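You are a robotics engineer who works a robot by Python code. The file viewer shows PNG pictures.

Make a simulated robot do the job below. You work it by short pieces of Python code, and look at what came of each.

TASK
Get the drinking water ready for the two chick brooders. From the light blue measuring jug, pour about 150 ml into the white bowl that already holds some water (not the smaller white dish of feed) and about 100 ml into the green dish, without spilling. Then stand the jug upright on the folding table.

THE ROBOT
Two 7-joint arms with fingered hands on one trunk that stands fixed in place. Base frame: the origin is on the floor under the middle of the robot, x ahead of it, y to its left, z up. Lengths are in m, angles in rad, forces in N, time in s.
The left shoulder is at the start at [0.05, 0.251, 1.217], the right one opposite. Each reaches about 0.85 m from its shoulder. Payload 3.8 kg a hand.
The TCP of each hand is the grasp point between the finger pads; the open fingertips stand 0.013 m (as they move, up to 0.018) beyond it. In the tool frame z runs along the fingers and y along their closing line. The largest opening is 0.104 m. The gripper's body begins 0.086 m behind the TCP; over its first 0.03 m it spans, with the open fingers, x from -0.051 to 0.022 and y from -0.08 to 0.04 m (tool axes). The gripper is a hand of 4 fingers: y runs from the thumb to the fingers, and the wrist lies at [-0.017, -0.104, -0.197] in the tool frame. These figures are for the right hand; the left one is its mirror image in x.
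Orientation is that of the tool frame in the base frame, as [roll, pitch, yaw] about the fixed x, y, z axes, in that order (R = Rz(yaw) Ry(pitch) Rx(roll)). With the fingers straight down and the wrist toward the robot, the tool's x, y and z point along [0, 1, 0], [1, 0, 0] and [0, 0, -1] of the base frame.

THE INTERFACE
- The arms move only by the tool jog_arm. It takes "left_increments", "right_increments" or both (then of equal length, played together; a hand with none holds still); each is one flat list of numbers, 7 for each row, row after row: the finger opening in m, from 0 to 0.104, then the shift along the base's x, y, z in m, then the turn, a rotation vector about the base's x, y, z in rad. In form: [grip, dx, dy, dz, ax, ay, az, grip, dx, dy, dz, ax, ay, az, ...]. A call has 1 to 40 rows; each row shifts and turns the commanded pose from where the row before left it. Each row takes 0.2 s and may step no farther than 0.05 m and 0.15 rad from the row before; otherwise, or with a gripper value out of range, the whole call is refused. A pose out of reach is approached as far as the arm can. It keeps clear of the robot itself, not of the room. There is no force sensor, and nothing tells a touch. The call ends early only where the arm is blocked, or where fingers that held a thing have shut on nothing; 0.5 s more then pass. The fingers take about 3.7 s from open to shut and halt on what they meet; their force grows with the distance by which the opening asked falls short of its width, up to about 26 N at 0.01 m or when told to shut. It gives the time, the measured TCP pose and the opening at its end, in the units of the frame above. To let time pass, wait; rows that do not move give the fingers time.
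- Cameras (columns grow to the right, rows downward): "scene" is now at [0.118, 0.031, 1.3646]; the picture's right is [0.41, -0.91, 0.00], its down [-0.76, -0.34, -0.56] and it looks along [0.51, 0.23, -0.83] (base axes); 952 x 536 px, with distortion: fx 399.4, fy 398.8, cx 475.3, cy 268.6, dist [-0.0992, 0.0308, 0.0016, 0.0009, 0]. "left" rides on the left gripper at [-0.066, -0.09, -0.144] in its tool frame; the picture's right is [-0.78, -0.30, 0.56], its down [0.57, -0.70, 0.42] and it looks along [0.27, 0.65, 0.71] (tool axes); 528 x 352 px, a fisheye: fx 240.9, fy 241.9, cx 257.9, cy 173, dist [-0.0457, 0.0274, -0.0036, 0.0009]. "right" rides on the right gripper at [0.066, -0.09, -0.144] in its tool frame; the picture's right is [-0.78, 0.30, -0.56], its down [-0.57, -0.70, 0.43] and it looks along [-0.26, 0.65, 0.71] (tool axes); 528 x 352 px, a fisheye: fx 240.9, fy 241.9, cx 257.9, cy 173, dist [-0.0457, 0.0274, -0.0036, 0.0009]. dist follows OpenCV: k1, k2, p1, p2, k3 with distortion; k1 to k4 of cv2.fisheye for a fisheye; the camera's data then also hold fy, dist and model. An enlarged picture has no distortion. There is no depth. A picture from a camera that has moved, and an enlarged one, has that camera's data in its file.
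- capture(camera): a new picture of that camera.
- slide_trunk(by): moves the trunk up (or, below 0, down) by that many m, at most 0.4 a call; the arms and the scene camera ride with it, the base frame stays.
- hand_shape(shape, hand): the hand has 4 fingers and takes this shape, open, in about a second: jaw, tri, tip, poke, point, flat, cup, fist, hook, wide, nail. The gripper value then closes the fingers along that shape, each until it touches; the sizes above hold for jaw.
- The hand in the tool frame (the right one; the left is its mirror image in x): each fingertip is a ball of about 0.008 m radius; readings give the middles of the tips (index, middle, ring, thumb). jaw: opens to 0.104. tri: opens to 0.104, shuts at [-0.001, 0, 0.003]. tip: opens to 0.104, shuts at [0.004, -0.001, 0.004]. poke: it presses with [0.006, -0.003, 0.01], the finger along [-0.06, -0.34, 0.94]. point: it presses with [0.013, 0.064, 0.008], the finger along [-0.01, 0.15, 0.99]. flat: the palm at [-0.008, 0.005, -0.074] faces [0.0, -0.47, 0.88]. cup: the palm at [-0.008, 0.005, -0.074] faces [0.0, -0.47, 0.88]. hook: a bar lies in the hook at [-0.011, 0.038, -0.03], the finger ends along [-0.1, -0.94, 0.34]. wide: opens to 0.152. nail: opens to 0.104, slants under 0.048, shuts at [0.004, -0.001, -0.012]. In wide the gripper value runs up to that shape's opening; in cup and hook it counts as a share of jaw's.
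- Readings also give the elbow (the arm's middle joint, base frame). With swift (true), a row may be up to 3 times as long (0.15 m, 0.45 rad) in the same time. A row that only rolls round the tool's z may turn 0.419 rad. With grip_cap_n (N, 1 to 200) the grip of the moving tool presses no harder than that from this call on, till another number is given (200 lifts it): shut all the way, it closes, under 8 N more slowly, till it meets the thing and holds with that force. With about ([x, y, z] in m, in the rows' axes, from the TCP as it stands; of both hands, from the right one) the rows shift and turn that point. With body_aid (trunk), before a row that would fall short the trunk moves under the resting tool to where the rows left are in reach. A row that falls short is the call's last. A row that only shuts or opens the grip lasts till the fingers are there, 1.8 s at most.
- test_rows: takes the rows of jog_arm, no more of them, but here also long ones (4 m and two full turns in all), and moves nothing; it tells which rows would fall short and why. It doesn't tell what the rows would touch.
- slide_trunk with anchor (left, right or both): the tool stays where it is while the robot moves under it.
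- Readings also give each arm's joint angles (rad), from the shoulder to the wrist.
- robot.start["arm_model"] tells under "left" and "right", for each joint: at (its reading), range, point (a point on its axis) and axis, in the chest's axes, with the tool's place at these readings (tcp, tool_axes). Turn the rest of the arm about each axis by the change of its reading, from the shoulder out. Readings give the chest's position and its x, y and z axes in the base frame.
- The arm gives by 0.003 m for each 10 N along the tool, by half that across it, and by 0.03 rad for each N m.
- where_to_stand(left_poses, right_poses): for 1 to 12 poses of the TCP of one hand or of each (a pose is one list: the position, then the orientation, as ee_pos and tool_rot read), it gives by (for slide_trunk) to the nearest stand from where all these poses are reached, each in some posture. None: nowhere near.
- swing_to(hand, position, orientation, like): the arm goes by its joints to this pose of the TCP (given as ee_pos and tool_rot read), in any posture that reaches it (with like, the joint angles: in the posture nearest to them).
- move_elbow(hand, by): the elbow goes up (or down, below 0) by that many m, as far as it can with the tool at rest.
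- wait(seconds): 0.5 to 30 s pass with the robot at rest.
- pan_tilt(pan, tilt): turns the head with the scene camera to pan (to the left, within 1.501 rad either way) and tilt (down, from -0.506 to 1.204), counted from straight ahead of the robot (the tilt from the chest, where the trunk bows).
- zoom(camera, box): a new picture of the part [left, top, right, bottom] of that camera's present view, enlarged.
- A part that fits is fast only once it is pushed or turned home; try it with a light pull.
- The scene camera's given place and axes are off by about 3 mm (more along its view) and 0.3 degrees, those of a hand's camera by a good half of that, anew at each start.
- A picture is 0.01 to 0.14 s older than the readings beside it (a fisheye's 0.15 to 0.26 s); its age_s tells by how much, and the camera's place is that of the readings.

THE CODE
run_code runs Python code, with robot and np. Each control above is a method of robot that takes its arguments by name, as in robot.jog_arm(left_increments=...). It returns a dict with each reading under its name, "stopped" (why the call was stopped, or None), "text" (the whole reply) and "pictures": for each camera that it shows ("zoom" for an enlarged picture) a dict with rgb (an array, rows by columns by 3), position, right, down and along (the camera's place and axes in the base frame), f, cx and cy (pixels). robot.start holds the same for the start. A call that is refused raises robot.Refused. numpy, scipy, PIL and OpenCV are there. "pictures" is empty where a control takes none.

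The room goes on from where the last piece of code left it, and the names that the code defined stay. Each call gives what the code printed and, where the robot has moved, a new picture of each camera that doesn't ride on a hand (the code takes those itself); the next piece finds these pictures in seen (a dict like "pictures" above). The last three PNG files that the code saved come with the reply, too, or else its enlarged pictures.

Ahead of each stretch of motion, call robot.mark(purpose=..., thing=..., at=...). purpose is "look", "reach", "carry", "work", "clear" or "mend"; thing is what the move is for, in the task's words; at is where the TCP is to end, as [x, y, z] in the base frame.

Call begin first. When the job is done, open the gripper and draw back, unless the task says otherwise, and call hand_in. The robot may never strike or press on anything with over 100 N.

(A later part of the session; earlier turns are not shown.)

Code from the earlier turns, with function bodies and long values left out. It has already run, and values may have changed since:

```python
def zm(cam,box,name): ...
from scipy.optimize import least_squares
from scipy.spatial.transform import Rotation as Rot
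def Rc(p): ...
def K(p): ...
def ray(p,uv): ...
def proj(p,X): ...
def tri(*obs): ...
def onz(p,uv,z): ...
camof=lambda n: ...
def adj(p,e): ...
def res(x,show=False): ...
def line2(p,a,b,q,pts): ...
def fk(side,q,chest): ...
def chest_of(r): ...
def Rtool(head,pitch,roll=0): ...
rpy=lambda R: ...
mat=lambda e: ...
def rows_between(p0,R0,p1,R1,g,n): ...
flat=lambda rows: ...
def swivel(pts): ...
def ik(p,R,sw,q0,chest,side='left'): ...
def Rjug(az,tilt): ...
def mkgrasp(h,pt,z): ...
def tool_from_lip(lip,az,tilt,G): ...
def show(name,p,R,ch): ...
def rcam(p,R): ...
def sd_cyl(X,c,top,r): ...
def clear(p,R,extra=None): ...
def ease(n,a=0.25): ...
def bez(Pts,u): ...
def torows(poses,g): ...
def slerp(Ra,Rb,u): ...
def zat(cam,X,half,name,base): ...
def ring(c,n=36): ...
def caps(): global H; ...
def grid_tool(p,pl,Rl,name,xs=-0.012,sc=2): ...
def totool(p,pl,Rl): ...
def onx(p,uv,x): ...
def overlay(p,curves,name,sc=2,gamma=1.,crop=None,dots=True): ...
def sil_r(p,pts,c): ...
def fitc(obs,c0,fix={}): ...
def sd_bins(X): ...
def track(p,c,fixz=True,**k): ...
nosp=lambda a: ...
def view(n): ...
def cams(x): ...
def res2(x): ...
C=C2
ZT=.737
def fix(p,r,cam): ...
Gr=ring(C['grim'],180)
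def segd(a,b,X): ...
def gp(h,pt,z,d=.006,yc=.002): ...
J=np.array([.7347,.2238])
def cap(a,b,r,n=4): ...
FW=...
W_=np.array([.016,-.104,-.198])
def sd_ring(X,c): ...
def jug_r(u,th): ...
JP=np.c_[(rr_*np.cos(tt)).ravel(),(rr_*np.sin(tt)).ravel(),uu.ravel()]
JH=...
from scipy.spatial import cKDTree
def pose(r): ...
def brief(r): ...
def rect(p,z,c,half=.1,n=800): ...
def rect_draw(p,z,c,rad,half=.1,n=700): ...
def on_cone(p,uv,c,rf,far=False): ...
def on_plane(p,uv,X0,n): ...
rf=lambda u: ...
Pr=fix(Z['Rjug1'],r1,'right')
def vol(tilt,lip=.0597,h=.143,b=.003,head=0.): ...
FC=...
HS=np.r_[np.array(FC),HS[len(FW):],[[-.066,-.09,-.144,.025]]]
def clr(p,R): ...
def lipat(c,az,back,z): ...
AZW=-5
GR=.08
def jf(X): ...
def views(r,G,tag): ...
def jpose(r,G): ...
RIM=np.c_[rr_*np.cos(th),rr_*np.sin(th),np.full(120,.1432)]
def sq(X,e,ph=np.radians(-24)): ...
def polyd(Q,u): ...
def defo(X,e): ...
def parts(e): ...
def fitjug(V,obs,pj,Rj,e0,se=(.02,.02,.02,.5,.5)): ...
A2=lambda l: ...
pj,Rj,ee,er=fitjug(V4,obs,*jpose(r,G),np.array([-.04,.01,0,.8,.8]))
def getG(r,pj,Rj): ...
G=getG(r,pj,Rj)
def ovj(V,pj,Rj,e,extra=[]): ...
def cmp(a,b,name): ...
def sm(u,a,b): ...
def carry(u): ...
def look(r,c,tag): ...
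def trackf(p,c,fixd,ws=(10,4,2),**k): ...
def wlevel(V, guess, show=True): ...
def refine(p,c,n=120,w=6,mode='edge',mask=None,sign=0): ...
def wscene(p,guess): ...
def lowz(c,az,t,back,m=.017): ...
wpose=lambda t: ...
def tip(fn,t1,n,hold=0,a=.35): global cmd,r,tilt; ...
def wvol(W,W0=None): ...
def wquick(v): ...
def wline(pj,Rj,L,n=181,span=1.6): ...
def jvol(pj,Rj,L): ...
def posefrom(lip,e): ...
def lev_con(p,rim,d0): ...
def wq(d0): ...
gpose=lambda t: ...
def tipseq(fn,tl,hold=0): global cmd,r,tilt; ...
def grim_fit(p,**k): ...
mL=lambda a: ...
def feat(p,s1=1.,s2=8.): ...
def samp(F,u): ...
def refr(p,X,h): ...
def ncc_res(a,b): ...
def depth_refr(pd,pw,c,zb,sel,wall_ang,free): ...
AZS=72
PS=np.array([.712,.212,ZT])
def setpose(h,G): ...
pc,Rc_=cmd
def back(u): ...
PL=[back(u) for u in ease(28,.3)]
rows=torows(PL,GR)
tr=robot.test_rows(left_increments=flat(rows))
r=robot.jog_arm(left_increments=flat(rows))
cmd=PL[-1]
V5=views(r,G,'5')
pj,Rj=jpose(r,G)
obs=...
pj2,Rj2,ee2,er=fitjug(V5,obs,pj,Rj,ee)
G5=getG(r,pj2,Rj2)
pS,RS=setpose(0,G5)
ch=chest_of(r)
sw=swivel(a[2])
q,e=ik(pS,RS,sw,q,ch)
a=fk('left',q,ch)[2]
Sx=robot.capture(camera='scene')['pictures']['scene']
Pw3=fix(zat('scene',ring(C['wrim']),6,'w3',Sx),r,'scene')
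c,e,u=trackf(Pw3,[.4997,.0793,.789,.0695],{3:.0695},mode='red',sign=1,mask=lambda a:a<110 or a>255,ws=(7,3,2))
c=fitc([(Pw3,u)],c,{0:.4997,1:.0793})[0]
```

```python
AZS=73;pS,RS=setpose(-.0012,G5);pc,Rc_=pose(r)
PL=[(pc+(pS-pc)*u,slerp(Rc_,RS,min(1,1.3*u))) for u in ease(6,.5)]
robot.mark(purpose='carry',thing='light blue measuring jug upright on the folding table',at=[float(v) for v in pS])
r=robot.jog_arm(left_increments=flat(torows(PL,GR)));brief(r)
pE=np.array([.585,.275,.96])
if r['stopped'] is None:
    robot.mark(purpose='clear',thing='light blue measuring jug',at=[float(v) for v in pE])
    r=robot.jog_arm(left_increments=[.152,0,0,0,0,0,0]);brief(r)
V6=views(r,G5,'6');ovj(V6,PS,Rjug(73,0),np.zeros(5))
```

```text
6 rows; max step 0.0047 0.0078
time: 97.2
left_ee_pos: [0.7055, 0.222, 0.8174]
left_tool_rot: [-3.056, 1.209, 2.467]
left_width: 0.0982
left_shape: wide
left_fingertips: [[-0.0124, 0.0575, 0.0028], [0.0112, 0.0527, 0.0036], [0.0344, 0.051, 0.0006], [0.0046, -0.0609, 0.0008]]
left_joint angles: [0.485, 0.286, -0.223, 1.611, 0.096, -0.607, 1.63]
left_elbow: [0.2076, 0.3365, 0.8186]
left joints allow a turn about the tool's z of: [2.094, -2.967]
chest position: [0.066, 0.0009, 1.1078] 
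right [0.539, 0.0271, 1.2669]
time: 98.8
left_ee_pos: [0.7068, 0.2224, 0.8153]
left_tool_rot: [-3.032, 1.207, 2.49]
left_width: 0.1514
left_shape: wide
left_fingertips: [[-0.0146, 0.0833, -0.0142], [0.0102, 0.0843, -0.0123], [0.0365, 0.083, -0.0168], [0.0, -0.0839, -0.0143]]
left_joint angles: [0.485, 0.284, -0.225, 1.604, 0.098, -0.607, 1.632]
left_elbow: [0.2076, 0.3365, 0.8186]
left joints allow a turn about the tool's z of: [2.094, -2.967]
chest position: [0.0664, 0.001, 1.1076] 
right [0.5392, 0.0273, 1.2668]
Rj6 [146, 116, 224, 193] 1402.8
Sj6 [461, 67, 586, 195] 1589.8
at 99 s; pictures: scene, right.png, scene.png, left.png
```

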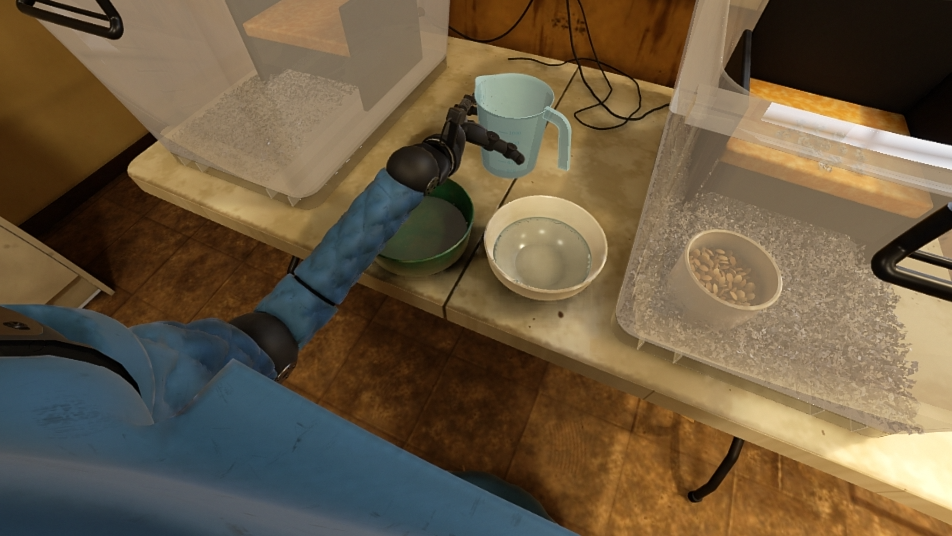

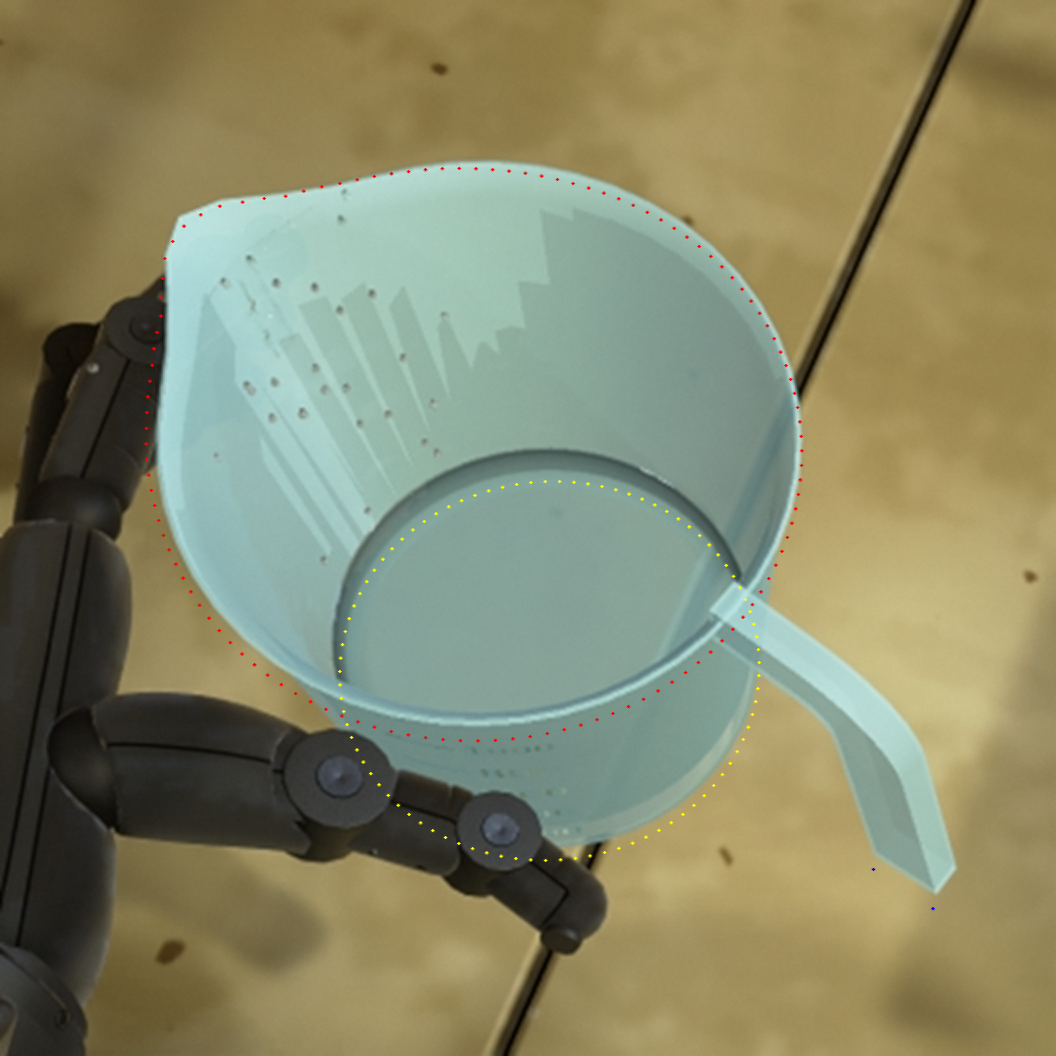

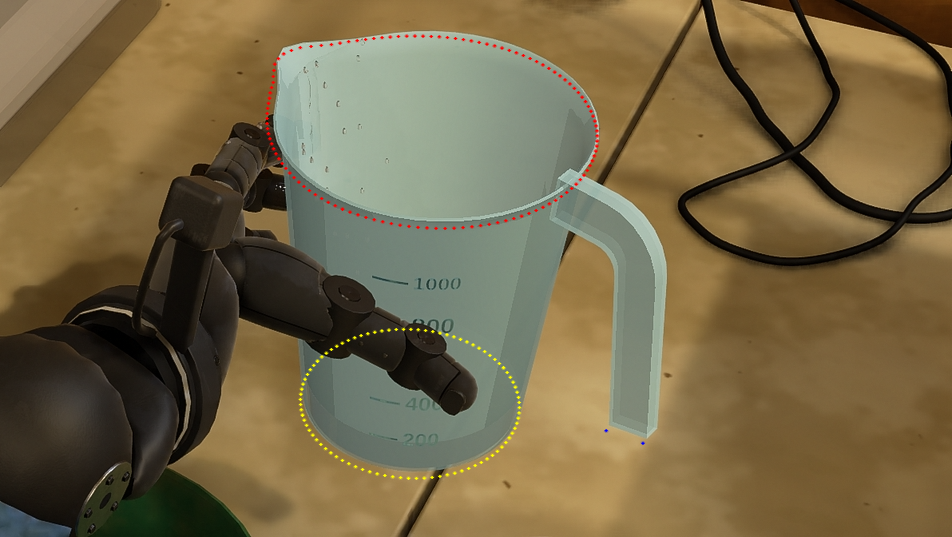

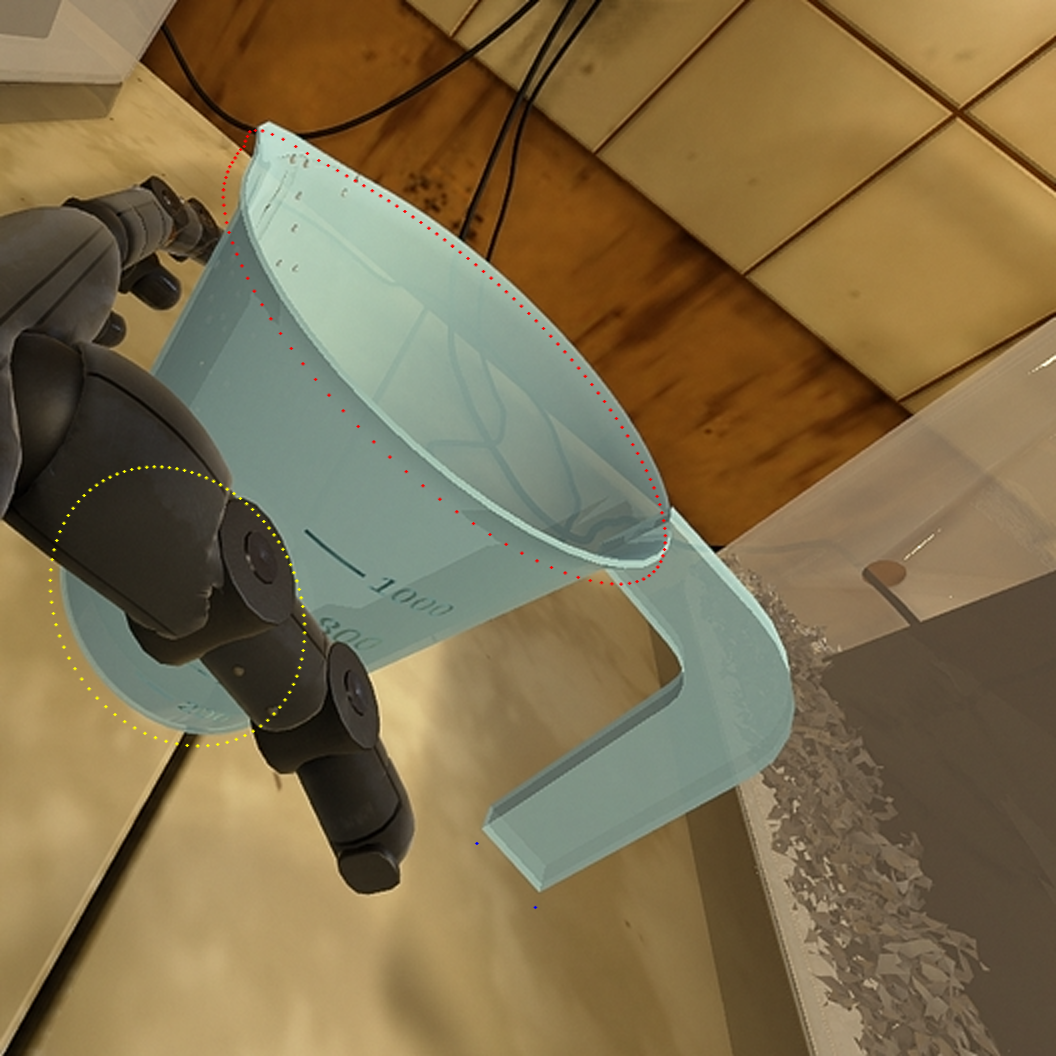

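```python
pc,Rc_=pose(r);pE=np.array([.595,.275,.97])
PL=[(bez([pc,pc-.10*Rc_[:,2],pc-.11*Rc_[:,2]+[-.02,0,.03],pE],u),Rc_) for u in ease(11,.45)]
HW=np.r_[np.array(FW),HS[len(FC):]];T2=cKDTree(np.r_[JP,JH]@Rjug(73,0).T+PS+[.003,0,0])
m=[]
for p,R in PL:
    X=p+HW[:,:3]@R.T;rr=HW[:,3];m.append([(T2.query(X)[0]-rr).min(),(sd_ring(X,C['grim'])-rr).min(),(sd_bins(X)[1]-rr).min()])
m=np.array(m);print(m.T.round(3))
rows=torows(PL,.152);tr=robot.test_rows(left_increments=flat(rows));print(tr['text'])
if 'every row' in tr['text'] and m[2:].min()>.004:
    robot.mark(purpose='clear',thing='light blue measuring jug',at=[float(v) for v in pE])
    r=robot.jog_arm(left_increments=flat(rows));brief(r)
    b=robot.capture(camera='right')['pictures']['right']
    RJ=fix(zat('right',np.r_[JP[::7],JH]@Rjug(73,0).T+PS,6,'RJend',b),r,'right')
    overlay(RJ,[RIM@Rjug(73,0).T+PS+[.003,0,0]],'RJend.png')
    zm('scene',[330,50,680,350],'end');p=zm('right',[90,100,250,300],'Rend');overlay(p,[],'Rend.png')
```

```text
[[0.002 0.006 0.015 0.031 0.043 0.055 0.068 0.08  0.089 0.099 0.104 0.106]
 [0.021 0.022 0.026 0.034 0.046 0.06  0.077 0.097 0.119 0.136 0.147 0.151]
 [0.138 0.133 0.122 0.106 0.091 0.079 0.071 0.068 0.067 0.069 0.07  0.071]]
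11 rows; max step 0.0266 0.0
every row is in reach
left fingertips at the last pose, as now bent (base frame): [[0.647, 0.341, 0.984], [0.641, 0.347, 0.959], [0.63, 0.354, 0.936], [0.528, 0.222, 0.976]]
time: 101.5
left_ee_pos: [0.5949, 0.2758, 0.9677]
left_tool_rot: [-3.032, 1.207, 2.49]
left_width: 0.1513
left_shape: wide
left_fingertips: [[-0.0146, 0.0833, -0.0142], [0.0104, 0.084, -0.0145], [0.0365, 0.083, -0.0168], [0.0, -0.0839, -0.0143]]
left_joint angles: [0.372, 0.597, -0.044, 2.253, 0.349, -1.098, 1.752]
left_elbow: [0.1639, 0.429, 0.8515]
left joints allow a turn about the tool's z of: [6.109, -1.745]
chest position: [0.066, 0.0013, 1.1079] 
right [0.5389, 0.0265, 1.2658]
RJend [148, 118, 223, 191] 1467.4
end {'position': array([0.1592, 0.0304, 1.2526]), 'right': array([ 0.4102, -0.912 , -0.0006]), 'down': array([-0.7581, -0.3406, -0.5561]), 'along': array([ 0.5069,  0.2286, -0.8311]), 'f': 681.3, 'cx': 421.8, 'cy': 394.0, 'age_s': 0.135} (537, 952, 3)
Rend {'position': array([0.5091, 0.0534, 1.4446]), 'right': array([ 0.2975, -0.9338,  0.1987]), 'down': array([-0.8897, -0.3467, -0.2972]), 'along': array([ 0.3464, -0.0883, -0.9339]), 'f': 466.4, 'cx': 501.9, 'cy': 180.8, 'age_s': 0.248} (528, 528, 3)
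at 101 s; pictures: scene, RJend.png, end.png, Rend.png
```

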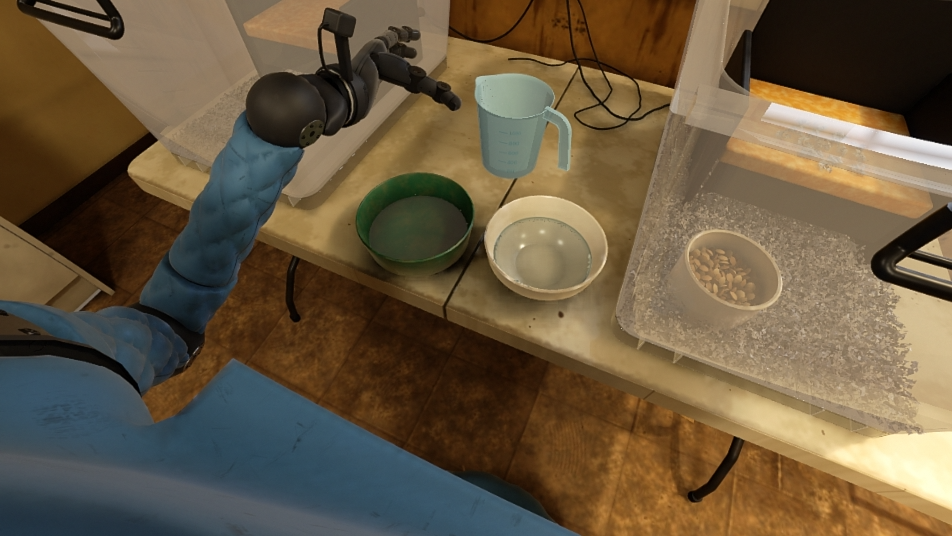

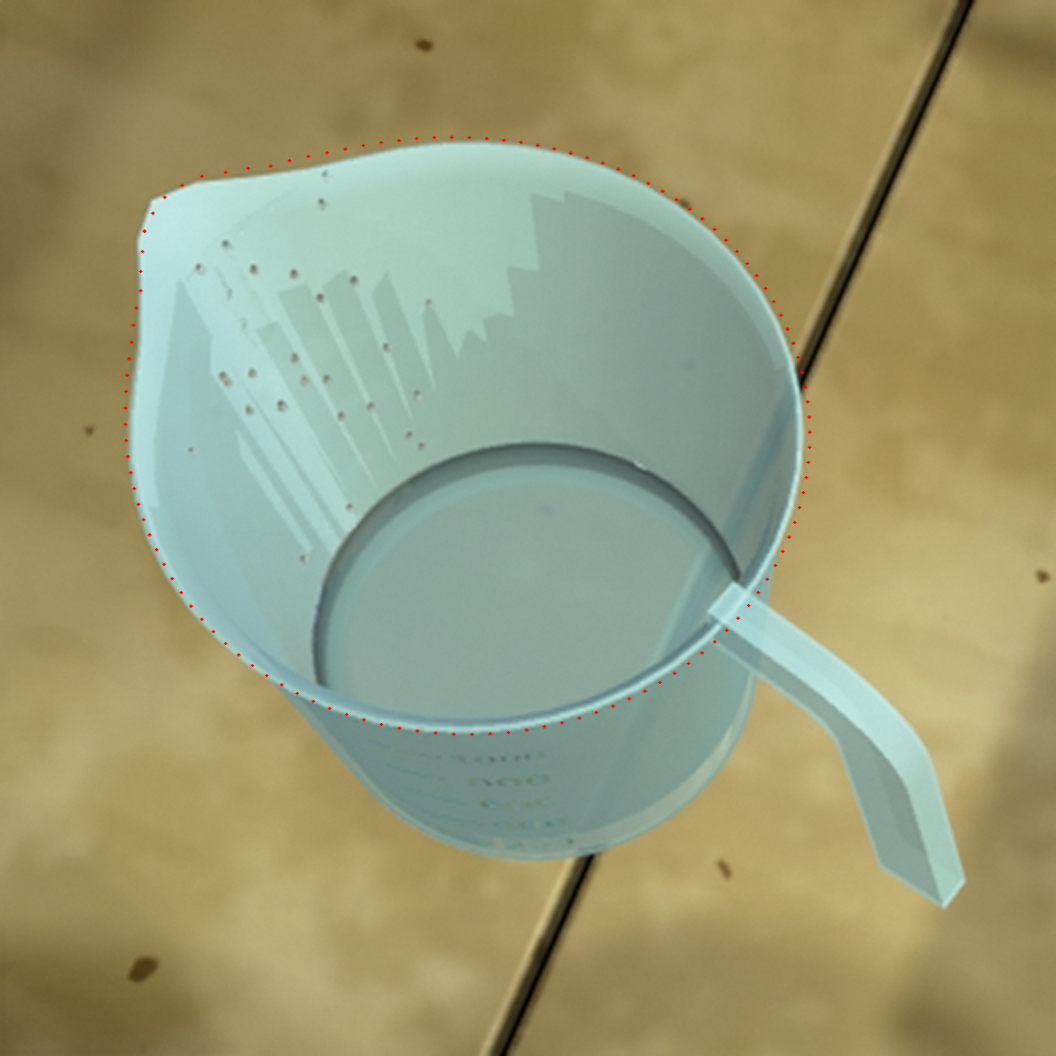

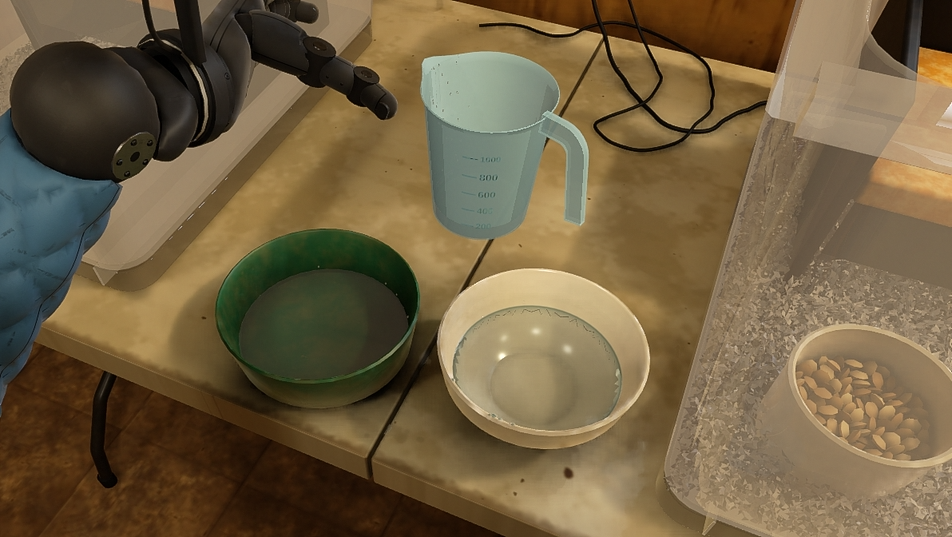

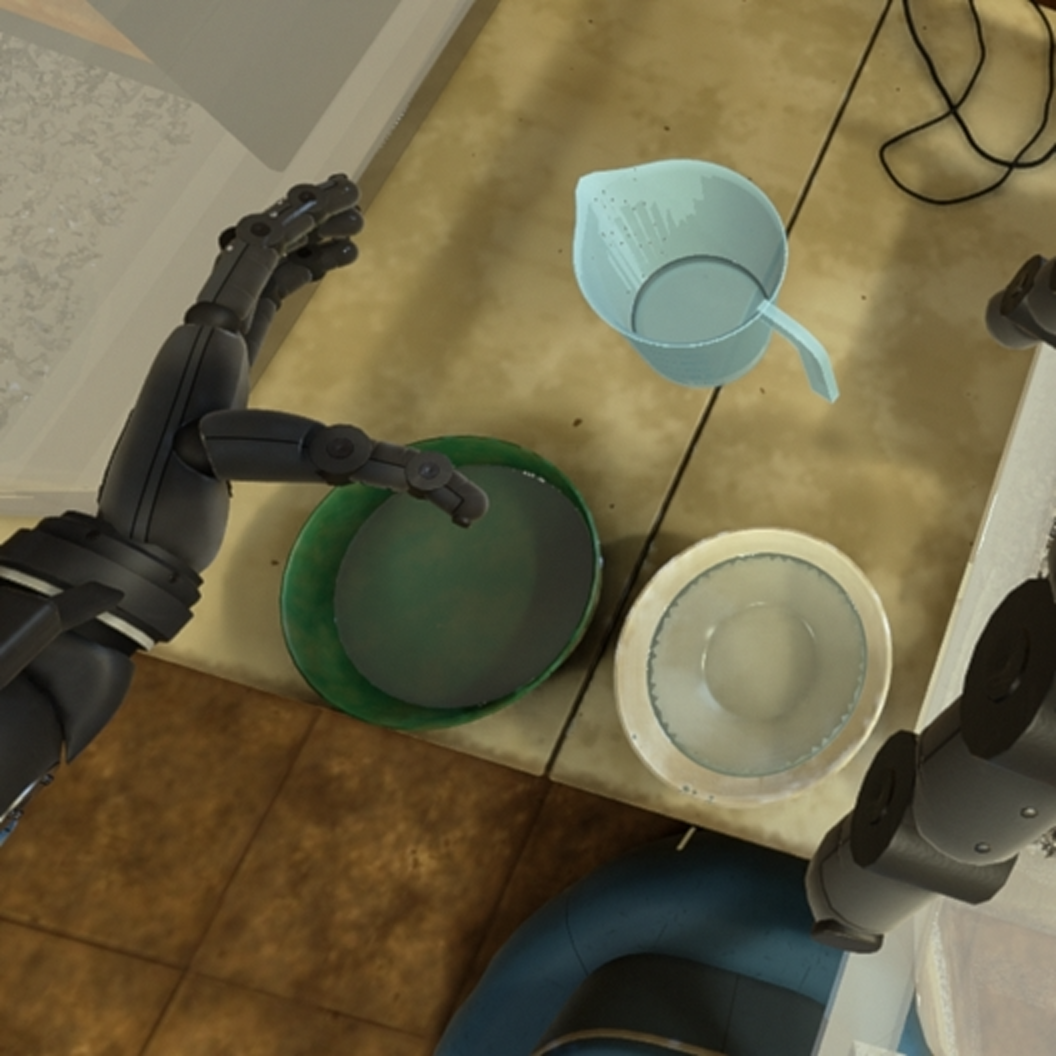

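```python
nosp2=lambda a:abs((a-73+180)%360-180)>75
cr,e,u=trackf(RJ,[.715,.212,.8802,.0638],{2:.8802},sign=-1,mask=nosp2,ws=(5,2));print(cr,e)
cr0,e,u=trackf(Pr,[*J,.8802,.0642],{2:.8802},sign=-1,mask=nosp,ws=(5,2));print(cr0,e)
for p,c,z in((Pr,cr0,.792),(RJ,cr,.762)):
    cw,e,u=trackf(p,[*c[:2],z,.0485+.078*(z-ZT)],{2:z},sign=1,mask=lambda a:a<110 or a>320,ws=(8,3,2))
    f=lambda x:(np.linalg.norm(onz(p,u,x[0])[:,:2]-c[:2],axis=1)-(.0485+.078*(x[0]-ZT)))/.0003
    zz=least_squares(f,[z],loss='soft_l1').x[0];uu=np.linspace(.003,zz-ZT,50);print(zz,fitc([(p,u)],cw,{0:c[0],1:c[1]}),np.mean(np.pi*(.0485+.078*uu)**2)*(zz-ZT-.003)*1e6)
```

```text
[0.7147 0.213  0.8802 0.064 ] 0.049528062988191124
[0.7346 0.2242 0.8802 0.0642] 0.03696799827165864
0.7906458861871044 (array([0.7346, 0.2242, 0.7912, 0.0525]), np.float64(0.08552497875198573)) 409.35106940764564
0.75809218940551 (array([0.7147, 0.213 , 0.7594, 0.0496]), np.float64(0.10636872719780449)) 138.93814720842627
at 101 s; pictures: none, as the robot has not moved
```

Request:
hand_in()

```text
Handed in.
```

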